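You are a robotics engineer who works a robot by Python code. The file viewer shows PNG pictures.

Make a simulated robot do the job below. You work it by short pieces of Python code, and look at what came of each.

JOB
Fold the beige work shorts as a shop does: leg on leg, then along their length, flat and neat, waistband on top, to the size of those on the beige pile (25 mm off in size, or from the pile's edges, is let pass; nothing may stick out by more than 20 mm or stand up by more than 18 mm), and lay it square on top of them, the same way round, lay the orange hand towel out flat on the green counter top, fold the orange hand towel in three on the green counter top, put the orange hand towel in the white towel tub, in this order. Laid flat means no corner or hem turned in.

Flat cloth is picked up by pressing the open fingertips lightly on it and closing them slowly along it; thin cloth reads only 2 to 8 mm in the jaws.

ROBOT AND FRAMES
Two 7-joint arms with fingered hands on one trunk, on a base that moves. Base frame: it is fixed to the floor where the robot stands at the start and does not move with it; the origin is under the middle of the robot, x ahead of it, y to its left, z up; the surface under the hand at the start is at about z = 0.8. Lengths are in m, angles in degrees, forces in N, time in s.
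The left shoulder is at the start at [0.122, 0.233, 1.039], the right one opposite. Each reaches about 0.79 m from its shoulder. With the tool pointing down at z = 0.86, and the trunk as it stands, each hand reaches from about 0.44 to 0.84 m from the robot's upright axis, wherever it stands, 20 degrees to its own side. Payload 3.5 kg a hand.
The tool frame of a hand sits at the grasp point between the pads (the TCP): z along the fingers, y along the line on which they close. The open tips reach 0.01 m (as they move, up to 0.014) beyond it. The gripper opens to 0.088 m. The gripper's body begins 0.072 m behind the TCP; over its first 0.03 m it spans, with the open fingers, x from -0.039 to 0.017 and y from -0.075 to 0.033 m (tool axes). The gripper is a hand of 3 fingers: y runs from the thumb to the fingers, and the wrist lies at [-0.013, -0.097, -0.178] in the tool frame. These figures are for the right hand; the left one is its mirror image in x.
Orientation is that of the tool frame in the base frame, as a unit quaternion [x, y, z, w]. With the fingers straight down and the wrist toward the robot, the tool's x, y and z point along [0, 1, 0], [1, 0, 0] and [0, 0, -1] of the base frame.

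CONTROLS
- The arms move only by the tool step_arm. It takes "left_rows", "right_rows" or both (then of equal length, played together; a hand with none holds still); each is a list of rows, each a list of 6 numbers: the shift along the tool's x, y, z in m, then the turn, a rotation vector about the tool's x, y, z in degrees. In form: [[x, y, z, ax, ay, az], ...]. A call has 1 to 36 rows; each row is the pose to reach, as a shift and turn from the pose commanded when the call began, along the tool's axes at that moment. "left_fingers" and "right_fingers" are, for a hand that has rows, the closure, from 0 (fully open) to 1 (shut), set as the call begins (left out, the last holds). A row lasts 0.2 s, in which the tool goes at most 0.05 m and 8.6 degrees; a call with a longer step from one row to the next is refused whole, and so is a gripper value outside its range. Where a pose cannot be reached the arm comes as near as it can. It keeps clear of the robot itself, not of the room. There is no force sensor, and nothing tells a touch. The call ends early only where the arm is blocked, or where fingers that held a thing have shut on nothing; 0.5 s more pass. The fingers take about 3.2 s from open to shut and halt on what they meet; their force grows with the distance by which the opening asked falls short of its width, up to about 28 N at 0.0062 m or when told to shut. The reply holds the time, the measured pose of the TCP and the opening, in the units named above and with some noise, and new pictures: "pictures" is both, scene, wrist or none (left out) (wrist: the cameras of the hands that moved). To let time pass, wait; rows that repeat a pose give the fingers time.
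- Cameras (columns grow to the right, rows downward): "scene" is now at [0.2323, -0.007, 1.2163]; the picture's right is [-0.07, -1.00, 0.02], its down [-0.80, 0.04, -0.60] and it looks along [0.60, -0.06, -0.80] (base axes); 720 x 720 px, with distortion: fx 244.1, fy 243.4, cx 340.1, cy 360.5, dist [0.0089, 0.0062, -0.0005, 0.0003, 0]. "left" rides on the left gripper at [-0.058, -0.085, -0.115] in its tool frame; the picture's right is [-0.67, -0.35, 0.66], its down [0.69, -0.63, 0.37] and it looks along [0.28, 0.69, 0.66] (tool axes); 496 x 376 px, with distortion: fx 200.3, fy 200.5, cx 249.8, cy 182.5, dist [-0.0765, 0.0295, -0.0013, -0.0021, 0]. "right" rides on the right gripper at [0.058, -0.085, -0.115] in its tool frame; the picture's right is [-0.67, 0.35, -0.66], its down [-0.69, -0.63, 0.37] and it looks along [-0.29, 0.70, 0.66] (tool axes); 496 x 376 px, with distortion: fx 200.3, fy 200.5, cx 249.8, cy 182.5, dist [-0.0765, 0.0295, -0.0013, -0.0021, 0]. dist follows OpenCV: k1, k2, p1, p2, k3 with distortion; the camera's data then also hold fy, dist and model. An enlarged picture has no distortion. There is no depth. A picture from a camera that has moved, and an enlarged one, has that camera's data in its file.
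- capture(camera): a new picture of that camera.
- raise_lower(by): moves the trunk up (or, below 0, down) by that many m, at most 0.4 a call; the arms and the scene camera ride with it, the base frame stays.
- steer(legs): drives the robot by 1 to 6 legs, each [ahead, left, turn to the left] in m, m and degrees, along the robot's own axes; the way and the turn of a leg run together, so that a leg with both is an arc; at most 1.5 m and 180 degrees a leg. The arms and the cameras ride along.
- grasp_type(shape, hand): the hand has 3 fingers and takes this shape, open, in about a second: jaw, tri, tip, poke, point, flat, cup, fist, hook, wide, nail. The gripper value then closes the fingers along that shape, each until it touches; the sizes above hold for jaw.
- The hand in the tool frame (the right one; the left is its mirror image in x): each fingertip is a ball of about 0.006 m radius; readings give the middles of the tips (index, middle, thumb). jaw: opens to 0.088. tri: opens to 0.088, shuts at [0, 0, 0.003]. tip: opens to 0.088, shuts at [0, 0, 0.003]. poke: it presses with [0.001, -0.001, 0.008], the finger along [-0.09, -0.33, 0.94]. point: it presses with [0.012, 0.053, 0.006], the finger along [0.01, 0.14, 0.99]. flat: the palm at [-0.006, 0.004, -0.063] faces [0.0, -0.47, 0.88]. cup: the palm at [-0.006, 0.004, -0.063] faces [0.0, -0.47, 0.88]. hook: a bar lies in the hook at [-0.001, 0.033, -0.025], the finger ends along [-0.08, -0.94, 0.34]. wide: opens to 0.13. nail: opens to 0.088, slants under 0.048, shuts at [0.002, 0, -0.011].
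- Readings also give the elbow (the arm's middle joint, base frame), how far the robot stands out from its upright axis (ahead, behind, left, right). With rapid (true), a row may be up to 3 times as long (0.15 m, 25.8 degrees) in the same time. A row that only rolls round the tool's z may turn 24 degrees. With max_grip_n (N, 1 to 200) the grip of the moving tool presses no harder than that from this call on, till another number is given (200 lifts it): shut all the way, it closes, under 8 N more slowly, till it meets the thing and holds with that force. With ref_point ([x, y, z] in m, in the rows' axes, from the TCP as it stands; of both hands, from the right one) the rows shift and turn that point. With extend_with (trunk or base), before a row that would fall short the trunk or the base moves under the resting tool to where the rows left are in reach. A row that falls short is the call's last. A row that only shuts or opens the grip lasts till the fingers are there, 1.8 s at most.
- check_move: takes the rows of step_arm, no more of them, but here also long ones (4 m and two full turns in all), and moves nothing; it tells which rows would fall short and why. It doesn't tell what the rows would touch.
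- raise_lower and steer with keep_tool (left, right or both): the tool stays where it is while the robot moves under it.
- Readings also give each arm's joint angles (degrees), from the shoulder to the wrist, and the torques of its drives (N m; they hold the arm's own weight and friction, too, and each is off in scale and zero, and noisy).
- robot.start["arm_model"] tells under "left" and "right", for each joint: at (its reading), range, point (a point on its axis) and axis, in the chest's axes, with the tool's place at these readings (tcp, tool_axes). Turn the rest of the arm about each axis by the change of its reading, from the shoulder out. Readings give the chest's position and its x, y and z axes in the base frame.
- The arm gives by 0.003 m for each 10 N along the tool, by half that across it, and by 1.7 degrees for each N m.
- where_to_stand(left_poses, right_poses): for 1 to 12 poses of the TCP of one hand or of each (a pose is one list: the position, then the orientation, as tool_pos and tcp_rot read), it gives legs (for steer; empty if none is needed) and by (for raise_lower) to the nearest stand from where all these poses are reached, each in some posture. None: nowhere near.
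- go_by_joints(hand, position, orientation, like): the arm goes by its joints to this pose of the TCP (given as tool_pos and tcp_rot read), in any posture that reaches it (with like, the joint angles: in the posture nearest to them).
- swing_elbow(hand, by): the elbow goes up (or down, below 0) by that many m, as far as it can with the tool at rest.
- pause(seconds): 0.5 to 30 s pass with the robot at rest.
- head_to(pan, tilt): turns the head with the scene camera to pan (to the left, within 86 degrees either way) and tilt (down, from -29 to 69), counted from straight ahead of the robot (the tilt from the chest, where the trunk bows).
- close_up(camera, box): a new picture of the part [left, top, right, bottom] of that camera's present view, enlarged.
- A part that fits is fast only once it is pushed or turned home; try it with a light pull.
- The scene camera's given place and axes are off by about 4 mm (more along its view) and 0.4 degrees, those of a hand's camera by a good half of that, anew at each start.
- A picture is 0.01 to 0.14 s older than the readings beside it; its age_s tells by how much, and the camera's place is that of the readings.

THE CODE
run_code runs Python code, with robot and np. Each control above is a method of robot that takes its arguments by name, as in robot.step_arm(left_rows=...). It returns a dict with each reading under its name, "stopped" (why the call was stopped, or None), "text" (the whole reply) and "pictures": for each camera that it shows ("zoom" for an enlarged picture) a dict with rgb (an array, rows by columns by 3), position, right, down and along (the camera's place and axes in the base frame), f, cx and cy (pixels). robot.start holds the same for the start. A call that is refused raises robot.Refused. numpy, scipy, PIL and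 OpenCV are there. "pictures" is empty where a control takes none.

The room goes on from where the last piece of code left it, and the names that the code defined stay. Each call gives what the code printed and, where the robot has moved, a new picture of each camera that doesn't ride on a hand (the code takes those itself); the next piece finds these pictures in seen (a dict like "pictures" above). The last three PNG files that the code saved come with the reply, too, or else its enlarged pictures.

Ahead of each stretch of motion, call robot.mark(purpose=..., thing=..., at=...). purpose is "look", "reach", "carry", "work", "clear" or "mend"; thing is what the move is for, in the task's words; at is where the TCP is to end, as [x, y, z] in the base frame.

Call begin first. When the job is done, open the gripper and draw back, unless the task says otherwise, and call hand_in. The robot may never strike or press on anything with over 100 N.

Request:
begin()

```text
The code runs in /workdir/runs/start0.
clock: 0.0
left_tool_pos: [0.5445, 0.1546, 1.0258]
left_tcp_rot: [0.706, 0.708, -0.001, -0.001]
left_width: 0.0878
left_shape: jaw
left_fingertips: [[-0.0052, 0.0496, 0.0019], [0.0094, 0.0499, 0.0029], [0.0003, -0.0504, 0.0017]]
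left_joint angles: [104.9, 67.8, -51.7, 114.0, 115.1, -118.0, 107.3]
left_joint torques: [11.59, 3.22, 4.86, -1.63, -0.23, -0.04, -0.01]
left_elbow: [0.349, 0.421, 1.108]
right_tool_pos: [0.4636, -0.315, 1.1019]
right_tcp_rot: [0.707, 0.707, 0.0, -0.002]
right_width: 0.0876
right_shape: jaw
right_fingertips: [[0.0048, 0.0498, 0.0023], [-0.0091, 0.0501, 0.0028], [-0.0011, -0.0496, 0.0009]]
right_joint angles: [96.2, 101.2, -34.1, 116.7, -119.8, 114.0, -172.3]
right_joint torques: [8.6, 3.6, 3.55, -1.87, -0.18, -0.41, 0.01]
right_elbow: [0.198, -0.51, 1.133]
trunk travel left (down, up): [-0.119, 0.335]
robot x, y, heading: [-0.0006, 0.0017, 0.0]
stands out: [0.61, 0.24, 0.49, 0.58]
chest position: [0.062, -0.0006, 1.0316]
chest axes: [[0.9556, 0.0002, -0.2948], [0.0, 1.0, 0.0006], [0.2948, -0.0005, 0.9556]]
head pan, tilt: [-4.2, 36.1]
at 0 s; pictures: scene
```

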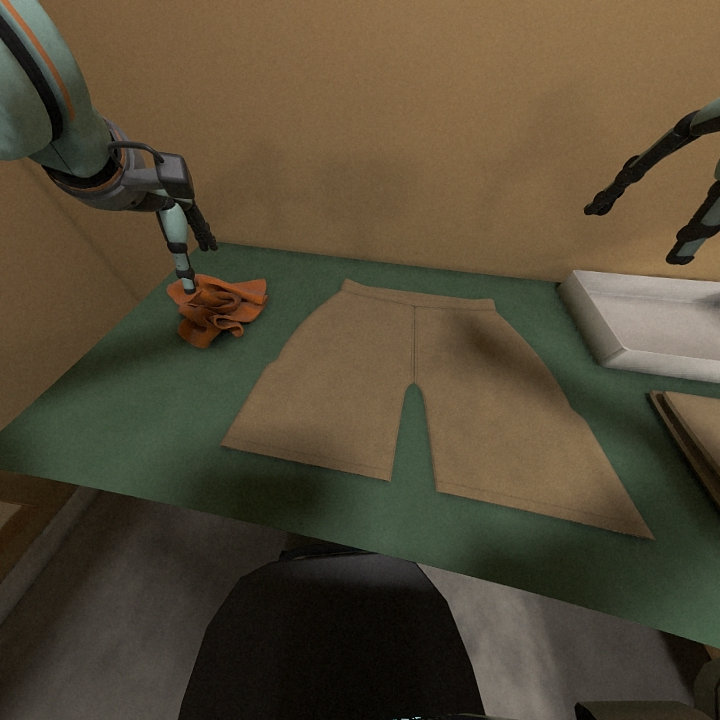

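```python
s=robot.start
print(s.keys())
for k,v in s.items():
    if k not in('pictures','text'): print(k,v)
p=s['pictures']['scene']
print({k:v for k,v in p.items() if k!='rgb'})
from PIL import Image
for c in ['left','right']:
    r=robot.capture(camera=c)
    q=r['pictures'][c]
    print({k:v for k,v in q.items() if k!='rgb'})
    Image.fromarray(q['rgb']).save(f'{c}.png')
```

```text
dict_keys(['stopped', 'text', 'clock', 'left_tool_pos', 'left_tcp_rot', 'left_width', 'left_shape', 'left_fingertips', 'left_joint angles', 'left_joint torques', 'left_elbow', 'right_tool_pos', 'right_tcp_rot', 'right_width', 'right_shape', 'right_fingertips', 'right_joint angles', 'right_joint torques', 'right_elbow', 'trunk travel left (down, up)', 'robot x, y, heading', 'stands out', 'chest position', 'chest axes', 'head pan, tilt', 'pictures', 'arm_model'])
stopped None
clock 0.0
left_tool_pos [0.5445, 0.1546, 1.0258]
left_tcp_rot [0.706, 0.708, -0.001, -0.001]
left_width 0.0878
left_shape jaw
left_fingertips [[-0.0052, 0.0496, 0.0019], [0.0094, 0.0499, 0.0029], [0.0003, -0.0504, 0.0017]]
left_joint angles [104.9, 67.8, -51.7, 114.0, 115.1, -118.0, 107.3]
left_joint torques [11.59, 3.22, 4.86, -1.63, -0.23, -0.04, -0.01]
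left_elbow [0.349, 0.421, 1.108]
right_tool_pos [0.4636, -0.315, 1.1019]
right_tcp_rot [0.707, 0.707, 0.0, -0.002]
right_width 0.0876
right_shape jaw
right_fingertips [[0.0048, 0.0498, 0.0023], [-0.0091, 0.0501, 0.0028], [-0.0011, -0.0496, 0.0009]]
right_joint angles [96.2, 101.2, -34.1, 116.7, -119.8, 114.0, -172.3]
right_joint torques [8.6, 3.6, 3.55, -1.87, -0.18, -0.41, 0.01]
right_elbow [0.198, -0.51, 1.133]
trunk travel left (down, up) [-0.119, 0.335]
robot x, y, heading [-0.0006, 0.0017, 0.0]
stands out [0.61, 0.24, 0.49, 0.58]
chest position [0.062, -0.0006, 1.0316]
chest axes [[0.9556, 0.0002, -0.2948], [0.0, 1.0, 0.0006], [0.2948, -0.0005, 0.9556]]
head pan, tilt [-4.2, 36.1]
arm_model {'left': {'at': [104.87, 67.78, -51.74, 113.95, 115.08, -117.96, 107.33], 'range': [[-66.0, 170.0], [-23.0, 147.0], [-147.0, 147.0], [2.0, 144.0], [-164.0, 164.0], [-164.0, 164.0], [-172.0, 172.0]], 'point': [[0.0356, 0.1736, 0.0002], [0.0548, 0.2336, 0.0242], [0.1101, 0.2959, 0.059], [0.2514, 0.4212, 0.157], [0.2853, 0.3472, 0.2077], [0.3125, 0.1686, 0.2795], [0.3572, 0.1685, 0.2474]], 'axis': [[0.001, -0.9555, -0.295], [-0.2604, -0.2851, 0.9225], [-0.6121, -0.6901, -0.3861], [0.6669, -0.1881, -0.7211], [-0.1399, 0.9188, -0.369], [-0.8888, 0.2565, -0.3798], [-0.812, 0.0005, 0.5836]], 'slides': [False, False, False, False, False, False, False], 'tcp': [0.4579, 0.1557, 0.1385], 'tool_axes': [[-0.0008, 1.0, -0.0019], [0.9548, 0.0013, 0.2973], [0.2973, -0.0016, -0.9548]]}, 'right': {'at': [96.22, 101.16, -34.06, 116.7, -119.8, 114.04, -172.32], 'range': [[-66.0, 170.0], [-23.0, 147.0], [-147.0, 147.0], [2.0, 144.0], [-164.0, 164.0], [-164.0, 164.0], [-172.0, 172.0]], 'point': [[0.0356, -0.1724, 0.0004], [0.0553, -0.2333, 0.0216], [0.0646, -0.3188, 0.0492], [0.0996, -0.5092, 0.1376],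 [0.1416, -0.4646, 0.2114], [0.2126, -0.3267, 0.3286], [0.2573, -0.3267, 0.2964]], 'axis': [[-0.0013, -0.9552, 0.296], [0.1121, -0.2943, -0.9491], [0.103, -0.9466, 0.3057], [-0.8816, 0.0555, 0.4687], [0.3653, 0.7092, 0.6031], [0.3374, 0.859, -0.3851], [0.8112, 0.0015, -0.5847]], 'slides': [False, False, False, False, False, False, False], 'tcp': [0.3578, -0.3137, 0.1874], 'tool_axes': [[-0.0008, 1.0, 0.0015], [0.9552, 0.0003, 0.296], [0.296, 0.0016, -0.9552]]}}
{'position': array([ 0.2323, -0.007 ,  1.2163]), 'right': array([-0.0692, -0.9974,  0.0208]), 'down': array([-0.7998,  0.043 , -0.5987]), 'along': array([ 0.5963, -0.0581, -0.8007]), 'f': 244.1, 'cx': 340.1, 'cy': 360.5, 'fy': 243.4, 'dist': array([ 0.0089,  0.0062, -0.0005,  0.0003,  0.    ]), 'model': 'radial', 'age_s': 0.016}
{'position': array([0.4597, 0.0969, 1.1401]), 'right': array([-0.3484, -0.6704, -0.6552]), 'down': array([-0.6309,  0.6846, -0.365 ]), 'along': array([ 0.6933,  0.2863, -0.6614]), 'f': 200.3, 'cx': 249.8, 'cy': 182.5, 'fy': 200.5, 'dist': array([-0.0765,  0.0295, -0.0013, -0.0021,  0.    ]), 'model': 'radial', 'age_s': 0.023}
{'position': array([ 0.3786, -0.2574,  1.2178]), 'right': array([ 0.3505, -0.6719,  0.6525]), 'down': array([-0.6301, -0.6846, -0.3665]), 'along': array([ 0.6929, -0.2827, -0.6634]), 'f': 200.3, 'cx': 249.8, 'cy': 182.5, 'fy': 200.5, 'dist': array([-0.0765,  0.0295, -0.0013, -0.0021,  0.    ]), 'model': 'radial', 'age_s': 0.021}
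at 0 s; pictures: left.png, right.png
```

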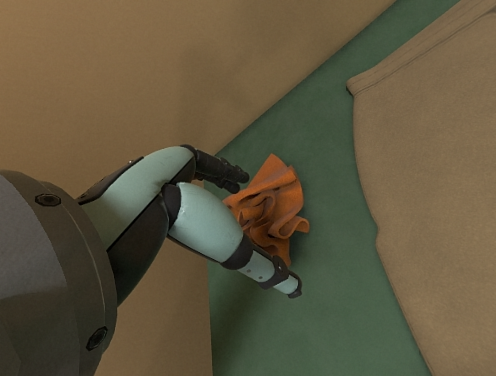

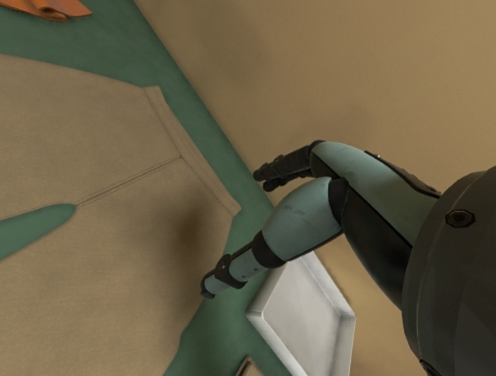

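```python
import cv2
from scipy.spatial.transform import Rotation as Rot
def K_of(p): return np.array([[p['f'],0,p['cx']],[0,p.get('fy',p['f']),p['cy']],[0,0,1.]])
def D_of(p):
    d=p.get('dist',None)
    return np.zeros(5) if d is None else np.array(d,float)
def Rc(p):
    M=np.array([p['right'],p['down'],p['along']],float)
    u,_,vt=np.linalg.svd(M); return u@vt
def proj(p,P):
    P=np.atleast_2d(np.array(P,float))
    X=(P-p['position'])@Rc(p).T
    x=X[:,0]/X[:,2]; y=X[:,1]/X[:,2]
    k1,k2,p1,p2,k3=D_of(p)
    r2=x*x+y*y
    rad=1+k1*r2+k2*r2*r2+k3*r2**3
    xd=x*rad+2*p1*x*y+p2*(r2+2*x*x); yd=y*rad+p1*(r2+2*y*y)+2*p2*x*y
    K=K_of(p)
    uv=np.stack([K[0,0]*xd+K[0,2],K[1,1]*yd+K[1,2]],1)
    uv[X[:,2]<=0.01]=-1e4
    return uv
def ray(p,uv):
    uv=np.array(uv,float).reshape(-1,1,2)
    n=cv2.undistortPointsIter(uv,K_of(p),D_of(p),None,None,(cv2.TERM_CRITERIA_COUNT|cv2.TERM_CRITERIA_EPS,50,1e-9)).reshape(-1,2)
    d=np.c_[n,np.ones(len(n))]@Rc(p)
    return d/np.linalg.norm(d,axis=1,keepdims=True)
def back(p,uv,z):
    d=ray(p,uv); t=(z-p['position'][2])/d[:,2]
    return p['position']+d*t[:,None]
def tri(obs):
    A=np.zeros((3,3));b=np.zeros(3)
    for p,uv in obs:
        d=ray(p,uv)[0]; M=np.eye(3)-np.outer(d,d); A+=M; b+=M@p['position']
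    X=np.linalg.solve(A,b)
    return X,[np.round(proj(p,X)[0]-np.array(uv),1) for p,uv in obs]
def ortho(p,z,xr,yr,res=0.001,grid=0.05,gain=1.0,name=None):
    xs=np.arange(xr[1],xr[0],-res); ys=np.arange(yr[1],yr[0],-res)
    Y,X=np.meshgrid(ys,xs)
    uv=proj(p,np.c_[X.ravel(),Y.ravel(),np.full(X.size,z)]).astype(np.float32)
    im=cv2.remap(np.ascontiguousarray(p['rgb']),uv[:,0].reshape(X.shape),uv[:,1].reshape(X.shape),cv2.INTER_CUBIC)
    im=np.clip(im.astype(float)*gain,0,255).astype(np.uint8)
    if grid:
        ov=im.copy()
        for x in np.arange(np.ceil(xr[0]/grid)*grid,xr[1],grid):
            r=int(round((xr[1]-x)/res)); cv2.line(ov,(0,r),(im.shape[1],r),(255,255,255),1)
        for y in np.arange(np.ceil(yr[0]/grid)*grid,yr[1],grid):
            c=int(round((yr[1]-y)/res)); cv2.line(ov,(c,0),(c,im.shape[0]),(255,255,255),1)
        im=cv2.addWeighted(ov,0.2,im,0.8,0)
        for x in np.arange(np.ceil(xr[0]/grid)*grid,xr[1],grid):
            r=int(round((xr[1]-x)/res)); cv2.putText(im,f'{x:.2f}',(0,r-2),0,0.38,(255,255,0),1)
        for y in np.arange(np.ceil(yr[0]/grid)*grid,yr[1],grid):
            c=int(round((yr[1]-y)/res)); cv2.putText(im,f'{y:.2f}',(c-16,10),0,0.38,(0,255,255),1)
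    if name: Image.fromarray(im).save(name)
    return im
S0=robot.start['pictures']['scene']
L0=robot.capture(camera='left')['pictures']['left']; R0=robot.capture(camera='right')['pictures']['right']
robot.mark(purpose='look',thing='beige pile',at=[0.4636,-0.315,1.1019])
r=robot.head_to(pan=-38,tilt=40)
S1=r['pictures']['scene']
print(r['text'])
ortho(S0,0.8,(0.15,1.0),(-0.7,0.7),res=0.00125,gain=1.5,name='o0.png')
ortho(S1,0.8,(0.05,1.0),(-1.0,0.4),res=0.00125,gain=1.5,name='o1.png');
```

```text
clock: 1.4
left_tool_pos: [0.545, 0.1547, 1.026]
left_tcp_rot: [0.706, 0.708, -0.001, -0.001]
left_width: 0.0878
left_shape: jaw
left_fingertips: [[-0.0052, 0.0496, 0.0019], [0.0094, 0.0499, 0.0029], [0.0003, -0.0504, 0.0017]]
left_joint angles: [104.9, 67.7, -51.8, 113.8, 115.1, -118.0, 107.2]
left_joint torques: [11.17, 3.15, 4.72, -1.22, -0.27, -0.05, 0.04]
left_elbow: [0.349, 0.42, 1.108]
right_tool_pos: [0.4633, -0.3149, 1.102]
right_tcp_rot: [0.707, 0.707, 0.0, -0.002]
right_width: 0.0878
right_shape: jaw
right_fingertips: [[0.0048, 0.0498, 0.0023], [-0.0091, 0.0501, 0.0028], [-0.0011, -0.0496, 0.0009]]
right_joint angles: [96.3, 101.1, -34.1, 116.7, -119.8, 114.2, -172.4]
right_joint torques: [8.63, 3.6, 3.67, -1.83, -0.18, -0.4, 0.0]
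right_elbow: [0.198, -0.51, 1.133]
trunk travel left (down, up): [-0.119, 0.335]
robot x, y, heading: [-0.0006, 0.0017, 0.0]
stands out: [0.61, 0.24, 0.49, 0.58]
chest position: [0.062, -0.0006, 1.0316]
chest axes: [[0.9556, 0.0002, -0.2948], [0.0, 1.0, 0.0006], [0.2948, -0.0005, 0.9556]]
head pan, tilt: [-38.0, 40.1]
at 1 s; pictures: scene, o0.png, o1.png
```

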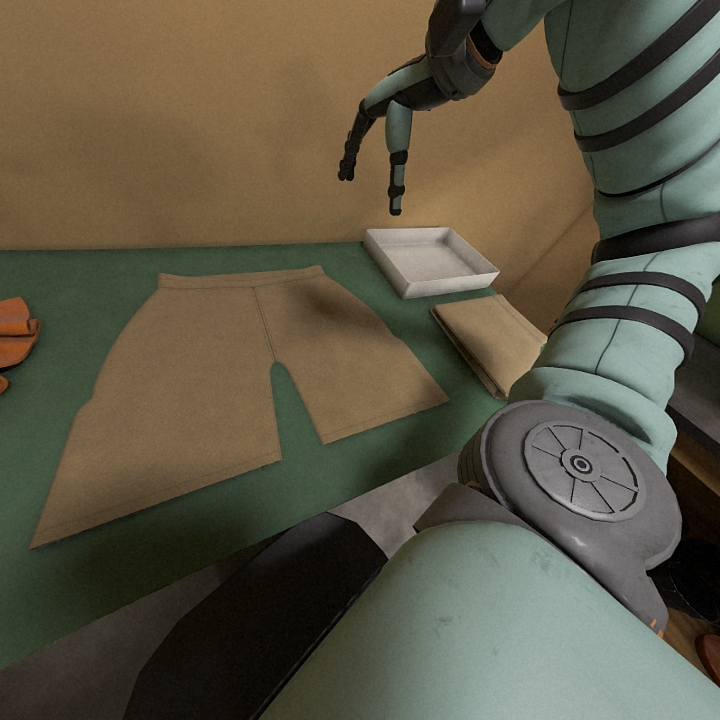

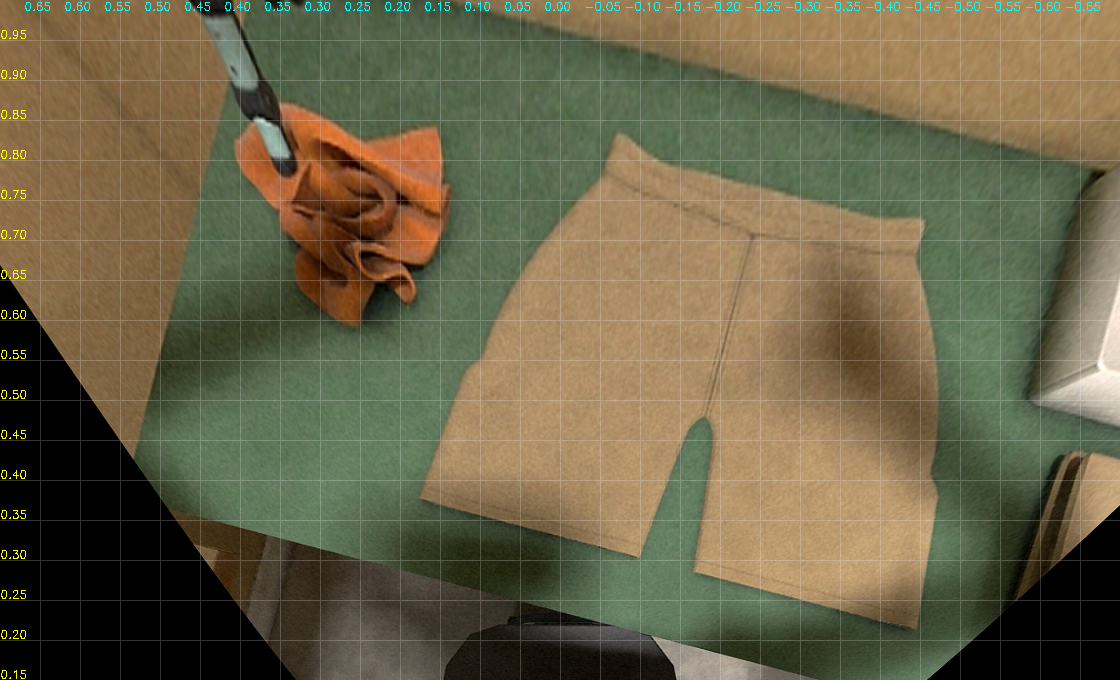

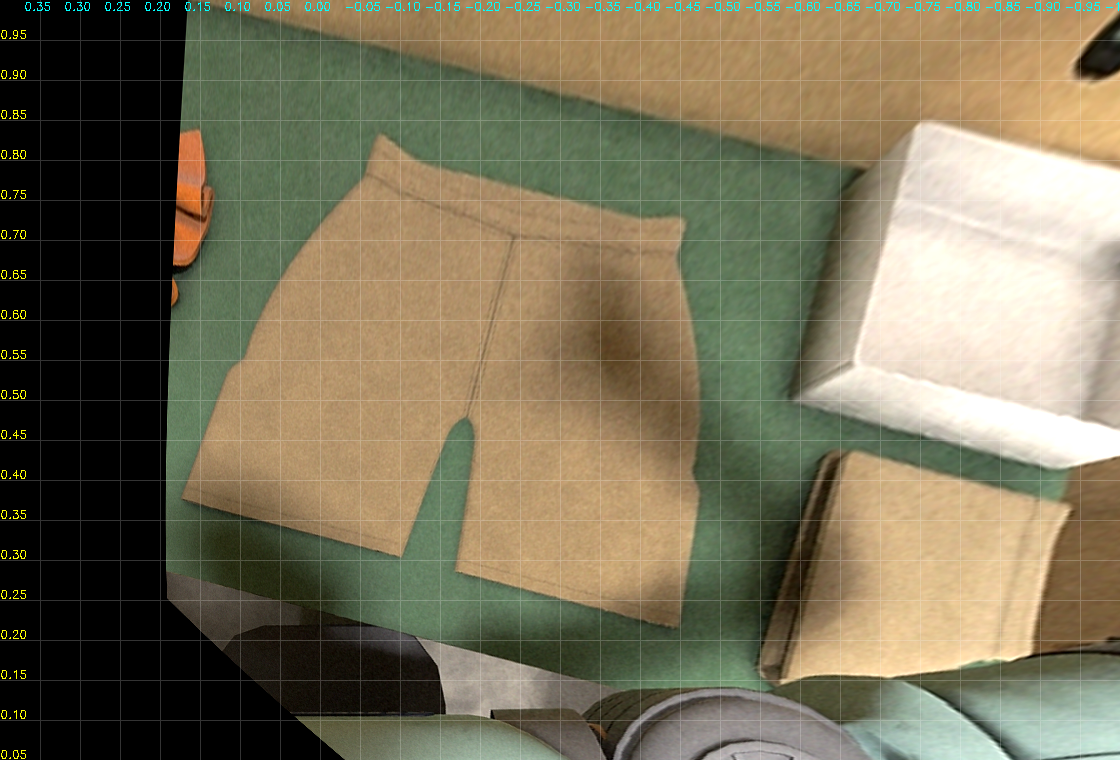

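```python
def zoom(cam,box,name=None,gain=1.0):
    r=robot.close_up(camera=cam,box=box)
    z=r['pictures']['zoom']
    if name: Image.fromarray(np.clip(z['rgb']*float(gain),0,255).astype(np.uint8)).save(name)
    return z
Zp=zoom('scene',[420,275,560,415],'zp.png',1.4)
print({k:v for k,v in Zp.items() if k!='rgb'},Zp['rgb'].shape)
Zt=zoom('scene',[350,190,510,350],'zt.png',1.2)
Zs=zoom('scene',[140,220,340,420],'zs.png',1.4)
```

```text
{'position': array([ 0.2109, -0.0536,  1.2166]), 'right': array([-0.5887, -0.7878,  0.1812]), 'down': array([-0.71  ,  0.3968, -0.5817]), 'along': array([ 0.3864, -0.4711, -0.7929]), 'f': 1254.7, 'cx': -403.6, 'cy': 439.1, 'age_s': 0.043} (720, 720, 3)
at 1 s; pictures: zp.png, zt.png, zs.png
```

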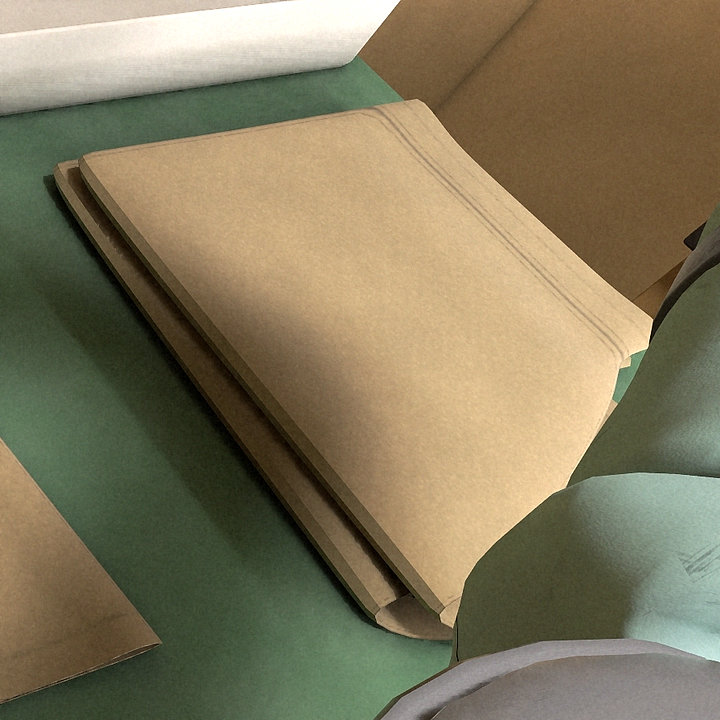

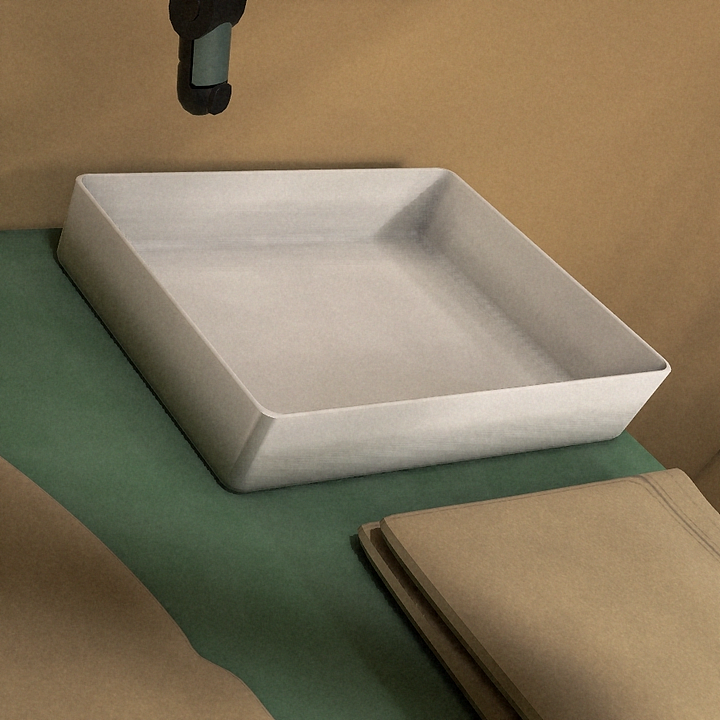

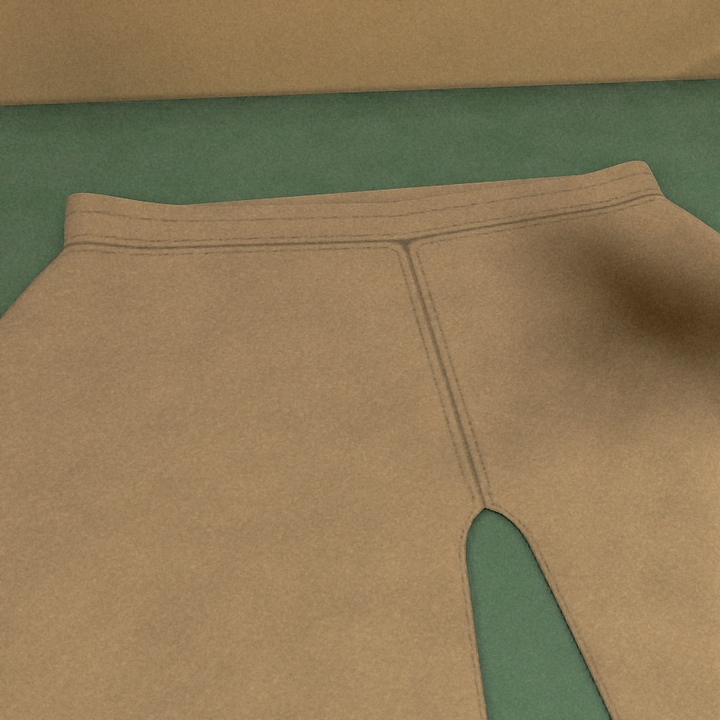

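```python
Zr=zoom('right',[60,60,260,260],'zr.png',1.5)
Zl=zoom('left',[210,60,430,280],'zl.png',1.5)
print(Zr['rgb'].shape,Zl['rgb'].shape)
Zs2=zoom('scene',[260,310,460,510],'zs2.png',1.5)
```

```text
(375, 496, 3) (375, 496, 3)
at 1 s; pictures: zr.png, zl.png, zs2.png
```

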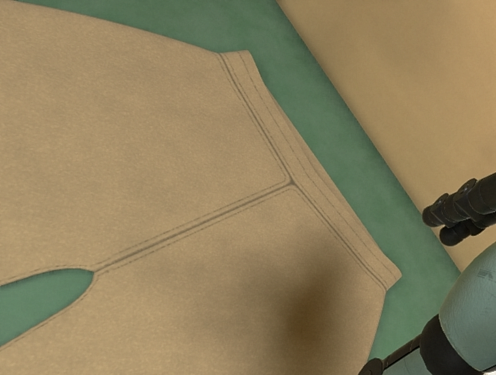

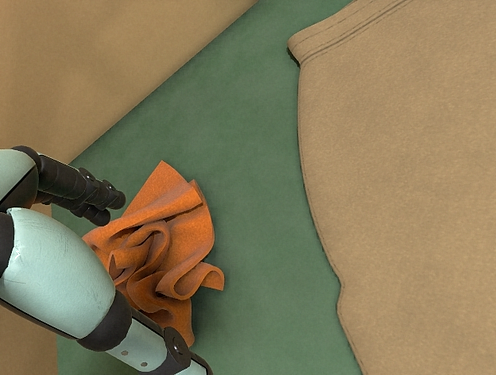

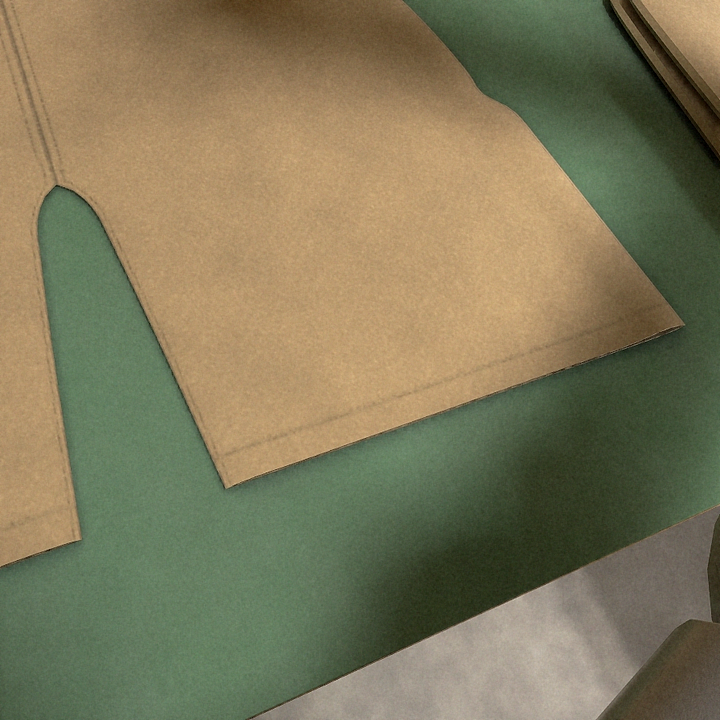

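```python
np.set_printoptions(precision=4,suppress=True,linewidth=160)
print('seam top',tri([(Zs,(407,244)),(Zr,(291,181))]))
print('crotch',tri([(Zs,(485,508)),(Zr,(94,272))]))
print('band L',tri([(Zs,(65,246)),(Zr,(220,54)),(Zl,(299,62))]))
print('band R',tri([(Zs,(662,195)),(Zr,(388,290))]))
print('notch L',tri([(S0,(277,359)),(Zl,(341,287))]))
# wall line and front edge
for z in (0.79,0.80,0.81):
    print(z,back(Zs,[(0,105),(719,79)],z),back(Zr,[(277,0),(420,215)],z),back(Zl,[(257,0),(80,157)],z))
```

```text
seam top (array([ 0.6922, -0.2376,  0.8102]), [array([-2.9, -2.4]), array([-0.4,  1.7])])
crotch (array([ 0.4746, -0.1812,  0.805 ]), [array([-0.3, -0.2]), array([-0. ,  0.2])])
band L (array([ 0.7729, -0.0539,  0.8056]), [array([-3.2,  0.1]), array([0.3, 0.8]), array([ 0.5, -0.6])])
band R (array([ 0.676 , -0.4415,  0.8029]), [array([0.3, 0.2]), array([ 0. , -0.2])])
notch L (array([0.5482, 0.0974, 0.8052]), [array([-1.1,  0.5]), array([ 1.2, -2.6])])
0.79 [[ 0.962  -0.0591  0.79  ]
 [ 0.8205 -0.6093  0.79  ]] [[ 0.9776  0.0018  0.79  ]
 [ 0.8572 -0.4319  0.79  ]] [[ 0.9446 -0.1175  0.79  ]
 [ 1.0376  0.2852  0.79  ]]
0.8 [[ 0.9444 -0.059   0.8   ]
 [ 0.8062 -0.5963  0.8   ]] [[ 0.9636 -0.0043  0.8   ]
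 [ 0.846  -0.4278  0.8   ]] [[ 0.9307 -0.1113  0.8   ]
 [ 1.0211  0.2799  0.8   ]]
0.81 [[ 0.9268 -0.0589  0.81  ]
 [ 0.7919 -0.5833  0.81  ]] [[ 0.9496 -0.0103  0.81  ]
 [ 0.8348 -0.4238  0.81  ]] [[ 0.9169 -0.1052  0.81  ]
 [ 1.0047  0.2745  0.81  ]]
at 1 s; pictures: none, as the robot has not moved
```

```python
e=back(S0,[(0,471),(719,645)],0.8); print(e, np.degrees(np.arctan2(*( (e[0]-e[1])[:2]))))
e=back(Zs2,[(250,719),(719,507)],0.8); print(e, np.degrees(np.arctan2(*( (e[0]-e[1])[:2]))))
TH=np.radians(-14.2)
U=np.array([np.cos(TH),np.sin(TH),0]); V=np.array([-np.sin(TH),np.cos(TH),0]); Z=np.array([0,0,1.])
CF=np.array([U,V,Z])
def toC(P): return np.array(P,float)@CF.T
def toB(P): return np.array(P,float)@CF
def orthoC(p,z,xr,yr,res=0.001,grid=0.05,gain=1.5,name=None):
    q=dict(p); 
    for k in('position','right','down','along'): q[k]=toC(p[k])
    return ortho(q,z,xr,yr,res,grid,gain,name)
def backC(p,uv,z): return toC(back(p,uv,z))
orthoC(S0,0.803,(0.15,1.0),(-0.6,0.75),res=0.00125,name='o0.png')
orthoC(Zp,0.835,(0.2,0.65),(-0.85,-0.4),res=0.0006,name='o1.png',gain=1.3)
print('hem R',backC(Zs2,[(685,325),(226,488),(80,540),(57,185)],0.803))
print('S0',backC(S0,[(221,445),(391,481),(437,491),(654,539),(345,279),(494,300),(277,359),(570,407)],0.803))
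print('waist',backC(Zs,[(66,195),(90,193),(185,205),(407,205),(407,244),(590,174),(645,161),(662,195),(65,246)],0.806))
for z in (0.82,0.83,0.84,0.85):
  print(z,'pile',backC(Zp,[(82,156),(418,99),(652,318),(445,612),(620,362)],z)[:,:2].round(3).tolist())
print('pile bottom',backC(Zp,[(56,165),(55,180),(378,610),(378,625)],0.805))
print('edge',backC(Zp,[(360,57),(405,99)],0.8),backC(Zt,[(62,262),(235,492),(620,438),(625,432)],0.8))
```

```text
[[ 0.3619  0.488   0.8   ]
 [ 0.1261 -0.4283  0.8   ]] 14.428097501252676
[[ 0.2032 -0.1234  0.8   ]
 [ 0.1364 -0.3754  0.8   ]] 14.839624564937516
hem R [[ 0.3163 -0.3786  0.803 ]
 [ 0.3176 -0.092   0.803 ]
 [ 0.3178 -0.0235  0.803 ]
 [ 0.5059 -0.0599  0.803 ]]
S0 [[ 0.3219  0.2593  0.803 ]
 [ 0.3182 -0.022   0.803 ]
 [ 0.3172 -0.0914  0.803 ]
 [ 0.316  -0.3751  0.803 ]
 [ 0.8182  0.1342  0.803 ]
 [ 0.8067 -0.2653  0.803 ]
 [ 0.5108  0.228   0.803 ]
 [ 0.5082 -0.3441  0.803 ]]
waist [[ 0.8132  0.1345  0.806 ]
 [ 0.8135  0.1211  0.806 ]
 [ 0.7933  0.0676  0.806 ]
 [ 0.7738 -0.0708  0.806 ]
 [ 0.7319 -0.0625  0.806 ]
 [ 0.793  -0.2122  0.806 ]
 [ 0.8043 -0.2619  0.806 ]
 [ 0.7599 -0.26    0.806 ]
 [ 0.7619  0.1356  0.806 ]]
0.82 pile [[0.567, -0.51], [0.568, -0.778], [0.386, -0.778], [0.284, -0.501], [0.368, -0.726]]
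0.83 pile [[0.558, -0.497], [0.559, -0.759], [0.382, -0.759], [0.283, -0.488], [0.364, -0.708]]
0.84 pile [[0.55, -0.485], [0.55, -0.739], [0.378, -0.739], [0.281, -0.475], [0.36, -0.69]]
0.85 pile [[0.541, -0.472], [0.541, -0.72], [0.373, -0.719], [0.279, -0.463], [0.356, -0.671]]
pile bottom [[ 0.5771 -0.5087  0.805 ]
 [ 0.5667 -0.5005  0.805 ]
 [ 0.2978 -0.4875  0.805 ]
 [ 0.2921 -0.4818  0.805 ]]
edge [[ 0.6294 -0.8068  0.8   ]
 [ 0.5871 -0.8071  0.8   ]] [[ 0.8835 -0.4464  0.8   ]
 [ 0.6263 -0.4458  0.8   ]
 [ 0.6236 -0.7932  0.8   ]
 [ 0.6289 -0.8038  0.8   ]]
at 1 s; pictures: o0.png, o1.png
```

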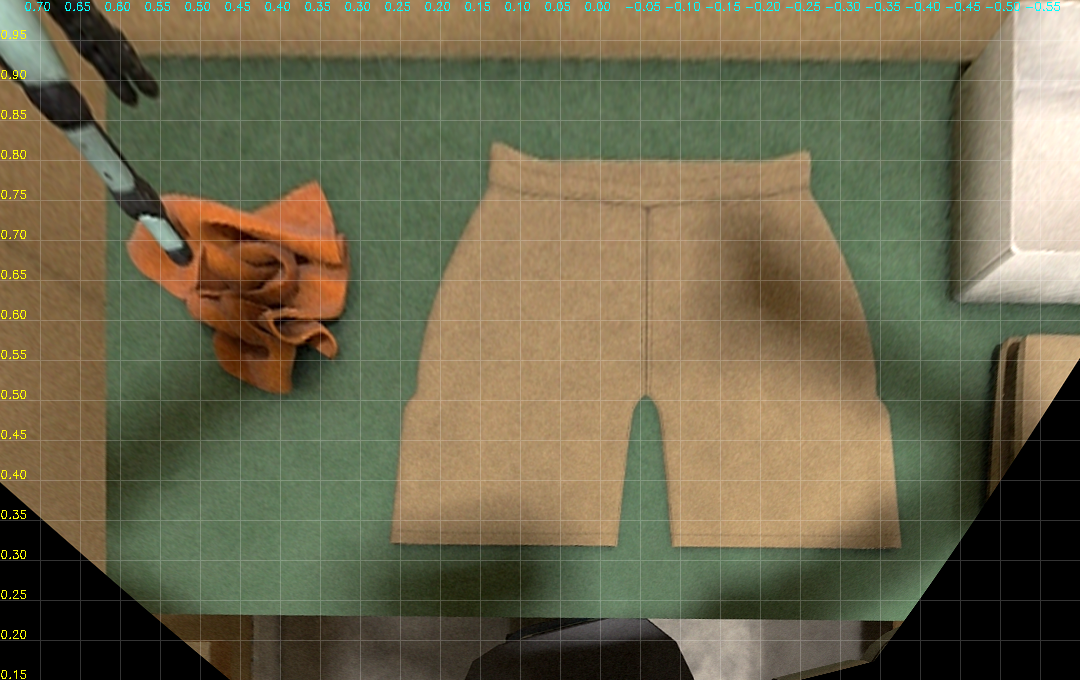

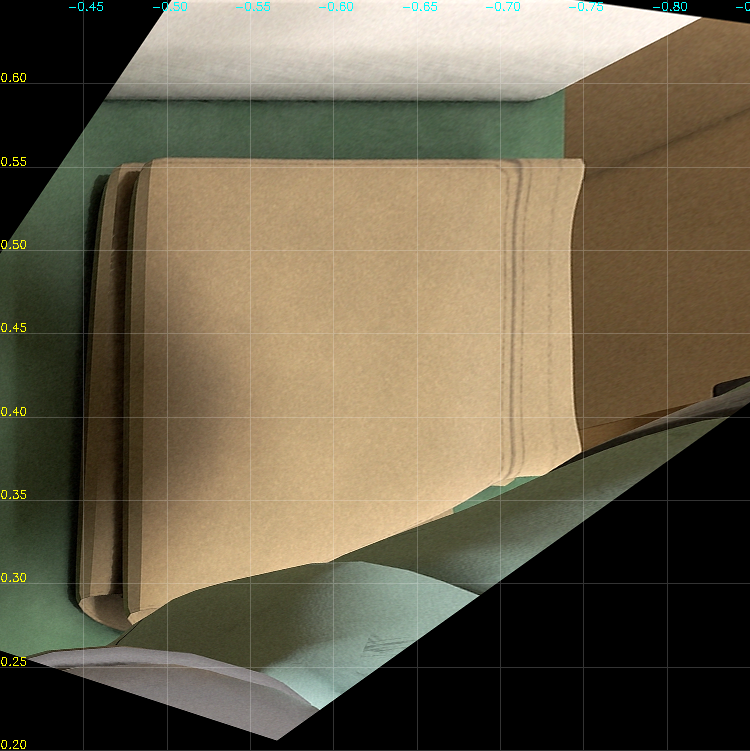

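```python
TH=np.radians(-14.6)
U=np.array([np.cos(TH),np.sin(TH),0]); V=np.array([-np.sin(TH),np.cos(TH),0]); CF=np.array([U,V,Z])
AM=robot.start['arm_model']
def rv(a,ang):
    a=np.asarray(a,float); a=a/np.linalg.norm(a); K=np.array([[0,-a[2],a[1]],[a[2],0,-a[0]],[-a[1],a[0],0]])
    return np.eye(3)+np.sin(ang)*K+(1-np.cos(ang))*K@K
def onorm(M):
    u,_,vt=np.linalg.svd(M); return u@vt
ARM={}
for h in('left','right'):
    m=AM[h]; ARM[h]=dict(at=np.radians(m['at']),rng=np.radians(m['range']),pt=np.array(m['point']),ax=np.array([np.array(a)/np.linalg.norm(a) for a in m['axis']]),tcp=np.array(m['tcp']),R=onorm(np.array(m['tool_axes']).T))
def fk(h,q):
    m=ARM[h]; R=np.eye(3); t=np.zeros(3); pts=[];axs=[]
    for i in range(7):
        p=R@m['pt'][i]+t; a=R@m['ax'][i]; pts.append(p); axs.append(a)
        Ri=rv(a,q[i]-m['at'][i]); R=Ri@R; t=Ri@(t-p)+p
    return R@m['tcp']+t,R@m['R'],np.array(pts),np.array(axs)
def ik(h,P,Rt,q0,it=60,null=0.05):
    m=ARM[h]; q=np.array(q0,float); lo=m['rng'][:,0]+0.03; hi=m['rng'][:,1]-0.03; mid=(lo+hi)/2; hw=(hi-lo)/2
    for k in range(it):
        p,R,pts,axs=fk(h,q)
        e=np.r_[P-p,0.25*Rot.from_matrix(Rt@R.T).as_rotvec()]
        if np.linalg.norm(e)<3e-4 and k>3: break
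        J=np.r_[np.cross(axs,p-pts).T,0.25*axs.T]
        n=np.linalg.norm(e)
        if n>0.06: e=e*0.06/n
        W=np.ones(7)
        for rep in range(2):
            Jw=J*W
            Ji=Jw.T@np.linalg.inv(Jw@Jw.T+2e-4*np.eye(6))
            g=-((q-mid)/hw)**5*null*(k<it*0.6)
            dq=W*(Ji@e+(np.eye(7)-Ji@Jw)@g)
            bad=((q+dq<lo)|(q+dq>hi))
            if not bad.any(): break
            W=np.where(bad,0.0,W)
        q=np.clip(q+dq,lo,hi)
    p,R,pts,axs=fk(h,q)
    return q,np.linalg.norm(P-p),np.degrees(Rot.from_matrix(Rt@R.T).magnitude())
# chest relative to the robot
CH_P=np.array([0.0626,-0.002,1.0316]); CH_R=onorm(np.array(robot.start['chest axes']).T)
def chestC(u,v,head,dz=0):
    Rz=rv(Z,np.radians(head)); return np.array([u,v,0])+Rz@CH_P+np.array([0,0,dz]),Rz@CH_R
def toolR(yaw,tilt=0,roll=0):
    # in counter frame. yaw: direction of tool y (thumb->fingers); tilt>0: fingertips point toward the thumb side (wrist goes over to the finger side); roll about tool y
    R0=np.array([[0,1,0],[1,0,0],[0,0,-1.]]).T
    return rv(Z,np.radians(yaw))@R0@rv([1,0,0],np.radians(tilt))@rv([0,1,0],np.radians(roll))
for h in('left','right'):
    p,R,pts,axs=fk(h,ARM[h]['at']); print(CH_P+CH_R@p); print((CH_P+pts@CH_R.T).round(3))
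print(toolR(0,30))
print(back(S0,[(350,558),(240,580),(445,600),(200,660),(480,700),(290,537)],0.3))
r=robot.capture(camera='scene')
zoom('scene',[520,330,720,720],'zfl.png',2.0);
```

```text
[0.541  0.1537 1.0291]
[[0.097 0.172 1.021]
 [0.122 0.232 1.039]
 [0.185 0.294 1.056]
 [0.349 0.419 1.108]
 [0.396 0.345 1.146]
 [0.444 0.167 1.207]
 [0.477 0.166 1.163]]
[ 0.4598 -0.3157  1.105 ]
[[ 0.097 -0.174  1.021]
 [ 0.122 -0.235  1.036]
 [ 0.139 -0.321  1.059]
 [ 0.198 -0.511  1.133]
 [ 0.26  -0.467  1.192]
 [ 0.363 -0.329  1.283]
 [ 0.396 -0.329  1.239]]
[[ 0.     0.866 -0.5  ]
 [ 1.     0.     0.   ]
 [ 0.    -0.5   -0.866]]
[[ 0.196  -0.0523  0.3   ]
 [ 0.1722  0.2553  0.3   ]
 [ 0.0938 -0.2994  0.3   ]
 [ 0.0407  0.3221  0.3   ]
 [-0.062  -0.3225  0.3   ]
 [ 0.2573  0.1238  0.3   ]]
at 1 s; pictures: zfl.png
```

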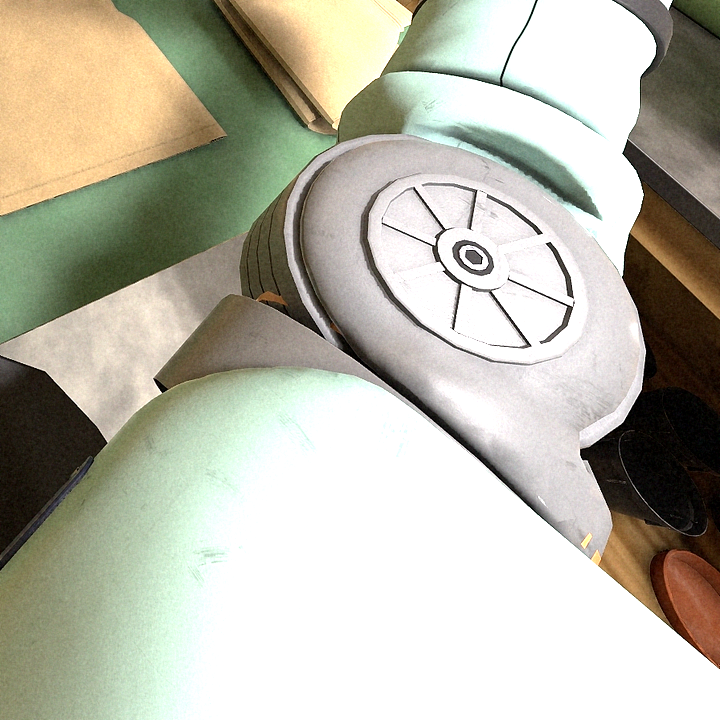

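```python
for z in (0,0.15,0.3):
    print(z,backC(S1,[(687,575),(712,655),(700,450),(715,400)],z).round(2).tolist())
CH_P=np.array([0.066,-0.001,1.0285])
from scipy.spatial.transform import Slerp
def segd(a,b,c,d):
    t=np.linspace(0,1,8)[:,None]; A=a+(b-a)*t; B=c+(d-c)*t
    return np.min(np.linalg.norm(A[:,None]-B[None],axis=2))
def caps(h,q):
    p,R,pts,axs=fk(h,q); sx=1 if h=='right' else -1
    cam=p+R@np.array([0.058*sx,-0.085,-0.115]); wr=p+R@np.array([-0.013*sx,-0.097,-0.178]); palm=p+R@np.array([-0.008*sx,-0.02,-0.08])
    return [(pts[1],pts[3],0.065),(pts[3],pts[5],0.055),(pts[5],wr,0.05),(wr,palm,0.045),(palm,p,0.025),(cam,cam,0.025)]
TORSO=[(np.array([-0.02,-0.07,0.0]),np.array([-0.02,-0.07,-0.3]),0.11),(np.array([-0.02,0.07,0.0]),np.array([-0.02,0.07,-0.3]),0.11),(np.array([0.03,0,0.1]),np.array([0.03,0,0.25]),0.10)]
def clear(ql,qr):
    A=caps('left',ql);B=caps('right',qr)
    aa=min(segd(a[0],a[1],b[0],b[1])-a[2]-b[2] for a in A for b in B)
    tt=min(segd(a[0],a[1],b[0],b[1])-a[2]-b[2] for a in A[1:]+B[1:] for b in TORSO)
    return aa,tt
def interp(poses,n):
    out=[]
    for (p0,R0_),(p1,R1_) in zip(poses[:-1],poses[1:]):
        w=Rot.from_matrix(R1_@R0_.T).as_rotvec()
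        for s in np.arange(1,n+1)/n: out.append((p0+(p1-p0)*s,Rot.from_rotvec(w*s).as_matrix()@R0_))
    return out
def track(h,poses,stand,q0,pre=10):
    cp,cR=chestC(*stand)
    loc=[(cR.T@(np.array(p)-cp),cR.T@R) for p,R in poses]
    p,R,_,_=fk(h,q0); q=q0
    if pre:
        for P,Rt in interp([(p,R),loc[0]],pre): q,_,_=ik(h,P,Rt,q,it=12)
    qs=[];er=[]
    for P,Rt in loc:
        q,e,a=ik(h,P,Rt,q,it=30); qs.append(q); er.append(e+a*0.002)
    return np.array(qs),np.array(er)
def margin(h,qs):
    m=ARM[h]['rng']; return np.degrees(np.minimum(qs-m[:,0],m[:,1]-qs).min(0))
def fold1(u,R,yaw,t0,t1,n=7,k=0.75):
    out=[]
    for s in np.linspace(0,1,n):
        a=np.pi*s; out.append((np.array([u,-0.06-R*np.cos(a),0.81+k*R*np.sin(a)]),toolR(yaw,t0+(t1-t0)*s)))
    return out
import time,itertools
t=time.time()
QL0=ARM['left']['at'];QR0=ARM['right']['at']
for head in (0,-14.6+14.6-20,-40,14.6):
  for u0,v0 in ((0,0),(-0.05,0),(0,-0.1),(-0.05,0.12)):
    st=(u0,v0,head,0); s=''
    for h,u,R,q0 in(('left',0.78,0.17,QL0),('right',0.34,0.28,QR0)):
        for yaw,t1 in((90,45),(-90,-20)):
            qs,er=track(h,fold1(u,R,yaw,0,t1),st,q0)
            s+=f' | {h[0]}{yaw}: {er.max():.3f} m{margin(h,qs).min():.0f}'
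    print(st,s)
print(time.time()-t)
```

```text
0 [[-0.56, -1.65, 0.0], [-0.71, -1.44, 0.0], [-0.29, -2.57, 0.0], [-0.12, -3.26, 0.0]]
0.15 [[-0.46, -1.45, 0.15], [-0.59, -1.26, 0.15], [-0.22, -2.25, 0.15], [-0.08, -2.86, 0.15]]
0.3 [[-0.37, -1.25, 0.3], [-0.48, -1.08, 0.3], [-0.16, -1.93, 0.3], [-0.04, -2.46, 0.3]]
(0, 0, 0, 0)  | l90: 0.238 m2 | l-90: 0.154 m13 | r90: 0.508 m2 | r-90: 0.111 m2
(-0.05, 0, 0, 0)  | l90: 0.277 m3 | l-90: 0.199 m15 | r90: 0.479 m2 | r-90: 0.107 m3
(0, -0.1, 0, 0)  | l90: 0.181 m2 | l-90: 0.118 m11 | r90: 0.565 m2 | r-90: 0.215 m2
(-0.05, 0.12, 0, 0)  | l90: 0.349 m2 | l-90: 0.267 m16 | r90: 0.332 m2 | r-90: 0.000 m2
(0, 0, -20.0, 0)  | l90: 0.169 m2 | l-90: 0.071 m7 | r90: 0.264 m2 | r-90: 0.199 m2
(-0.05, 0, -20.0, 0)  | l90: 0.178 m2 | l-90: 0.111 m7 | r90: 0.287 m2 | r-90: 0.193 m3
(0, -0.1, -20.0, 0)  | l90: 0.113 m2 | l-90: 0.036 m2 | r90: 0.327 m2 | r-90: 0.310 m2
(-0.05, 0.12, -20.0, 0)  | l90: 0.245 m2 | l-90: 0.171 m9 | r90: 0.115 m2 | r-90: 0.102 m2
(0, 0, -40, 0)  | l90: 0.084 m2 | l-90: 0.005 m9 | r90: 0.188 m2 | r-90: 0.240 m2
(-0.05, 0, -40, 0)  | l90: 0.125 m2 | l-90: 0.045 m2 | r90: 0.238 m2 | r-90: 0.266 m2
(0, -0.1, -40, 0)  | l90: 0.050 m2 | l-90: 0.020 m9 | r90: 0.340 m2 | r-90: 0.310 m2
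(-0.05, 0.12, -40, 0)  | l90: 0.175 m2 | l-90: 0.098 m7 | r90: 0.153 m2 | r-90: 0.155 m3
(0, 0, 14.6, 0)  | l90: 0.325 m2 | l-90: 0.227 m6 | r90: 0.401 m2 | r-90: 0.526 m2
(-0.05, 0, 14.6, 0)  | l90: 0.356 m6 | l-90: 0.281 m14 | r90: 0.379 m2 | r-90: 0.514 m2
(0, -0.1, 14.6, 0)  | l90: 0.248 m10 | l-90: 0.183 m6 | r90: 0.513 m2 | r-90: 0.135 m2
(-0.05, 0.12, 14.6, 0)  | l90: 0.425 m2 | l-90: 0.337 m15 | r90: 0.247 m2 | r-90: 0.325 m2
4.233055114746094
at 1 s; pictures: none, as the robot has not moved
```

```python
def poseB(p,R): return list(np.round(toB(p),4))+list(np.round(Rot.from_matrix(CF.T@R).as_quat(),4))
def wts(L,Rr):
    kw={}
    if L: kw['left_poses']=[[float(x) for x in poseB(*p)] for p in L]
    if Rr: kw['right_poses']=[[float(x) for x in poseB(*p)] for p in Rr]
    r=robot.where_to_stand(**kw); return r
for yl,yr in((-90,-90),(-90,90),(-45,-90),(0,0),(-45,0),(-45,45)):
    r=wts(fold1(0.78,0.17,yl,0,0,n=3),fold1(0.34,0.28,yr,0,0,n=3))
    print(yl,yr,r['text'])
r=robot.check_move(left_rows=[[0,0.35,0.215,0,0,0]]); print(r['text'])
r=robot.check_move(left_rows=[[0,0.42,0.215,0,0,0]]); print(r['text'])
r=robot.check_move(left_rows=[[0,-0.25,0.215,0,0,0]]); print(r['text'])
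```

```text
-90 -90 legs: None
by: None
-90 90 legs: None
by: None
-45 -90 legs: None
by: None
0 0 legs: None
by: None
-45 0 legs: None
by: None
-45 45 legs: None
by: None
left hand would fall short: row 1 (row 1: the arm is stretched; short by 0.103 m and 0.0 degrees; no clear posture reaches the last pose from here; it does with the base 0.2 m ahead and 0.0 to the left; with extend_with the robot looks for a place from which the rows are in reach)
left fingertips at the last pose, as now bent (base frame): [[0.942, 0.15, 0.81], [0.943, 0.164, 0.809], [0.843, 0.155, 0.811]]
left hand would fall short: row 1 (row 1: the arm is stretched; short by 0.178 m and 0.0 degrees; no clear posture reaches the last pose from here; it does with the base 0.3 m ahead and 0.0 to the left; with extend_with the robot looks for a place from which the rows are in reach)
left fingertips at the last pose, as now bent (base frame): [[1.012, 0.151, 0.81], [1.013, 0.165, 0.809], [0.913, 0.155, 0.811]]
left hand would fall short: row 1 (row 1: joint 4 at its end (1 is at the shoulder); short by 0.183 m and 0.0 degrees; the last pose is in reach with the trunk moved by 0.15 m; with extend_with the robot looks for a place from which the rows are in reach)
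left fingertips at the last pose, as now bent (base frame): [[0.342, 0.15, 0.81], [0.343, 0.164, 0.809], [0.243, 0.155, 0.811]]
at 1 s; pictures: scene
```

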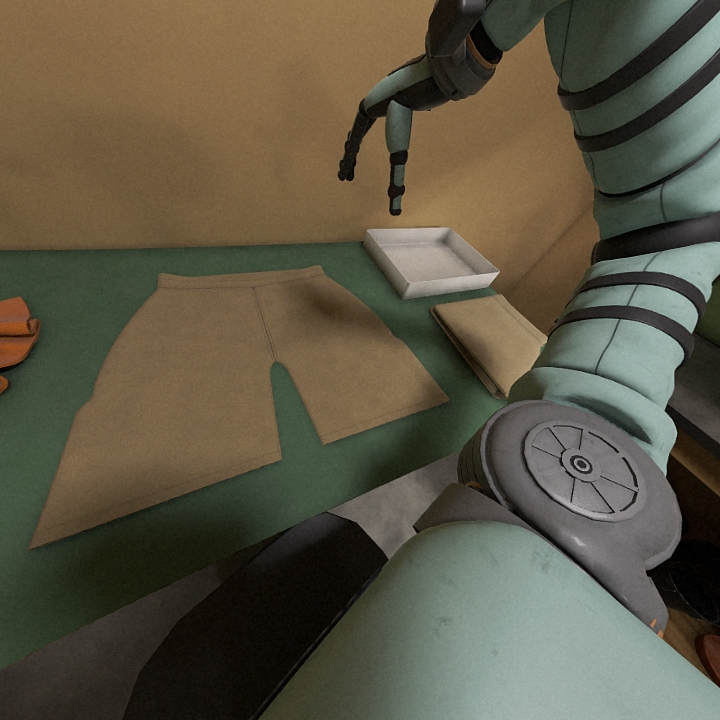

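```python
robot.mark(purpose='look',thing='green counter top',at=[0.5445,0.1546,1.0258])
r=robot.head_to(pan=70,tilt=55)
S2=r['pictures']['scene']
print(toC(S2['position']))
Image.fromarray(np.clip(S2['rgb']*2.2,0,255).astype(np.uint8)).save('s2.png')
ortho(S0,0.3,(-0.4,0.5),(-0.6,0.6),res=0.002,gain=3,grid=0.1,name='o0.png');
```

```text
[0.1415 0.107  1.2094]
at 4 s; pictures: scene, s2.png, o0.png
```

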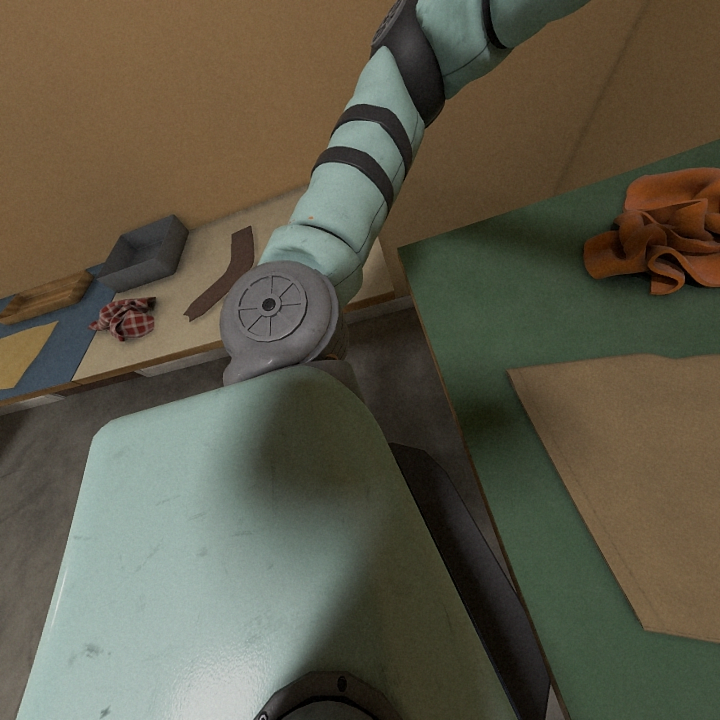

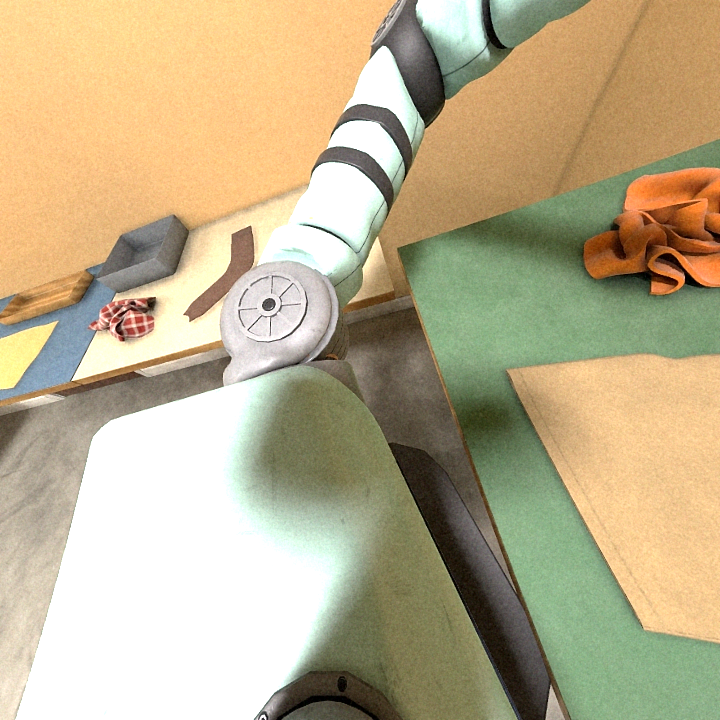

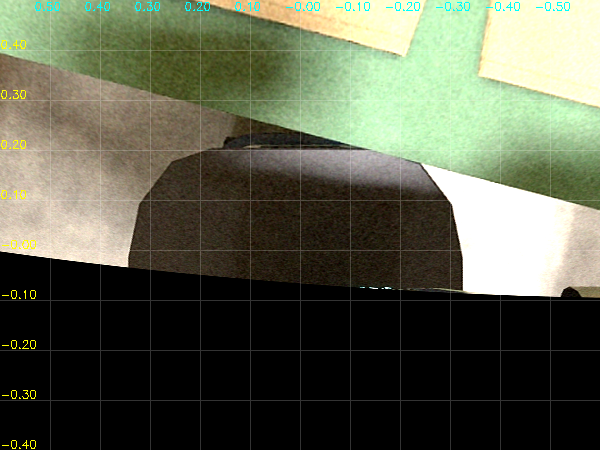

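```python
ims=[]
for z in (0.5,0.7,0.85):
    row=[ortho(p,z,(-0.1,0.4),(-0.35,0.35),res=0.002,gain=3,grid=0.1) for p in (S0,S1,S2)]
    ims.append(np.hstack(row))
Image.fromarray(np.vstack(ims)).save('o0.png')
Zb=zoom('scene',[330,380,670,720],'zb.png',3.0)
Ztw=zoom('scene',[570,150,720,300],'ztw.png',1.6)
```

```text
at 4 s; pictures: o0.png, zb.png, ztw.png
```

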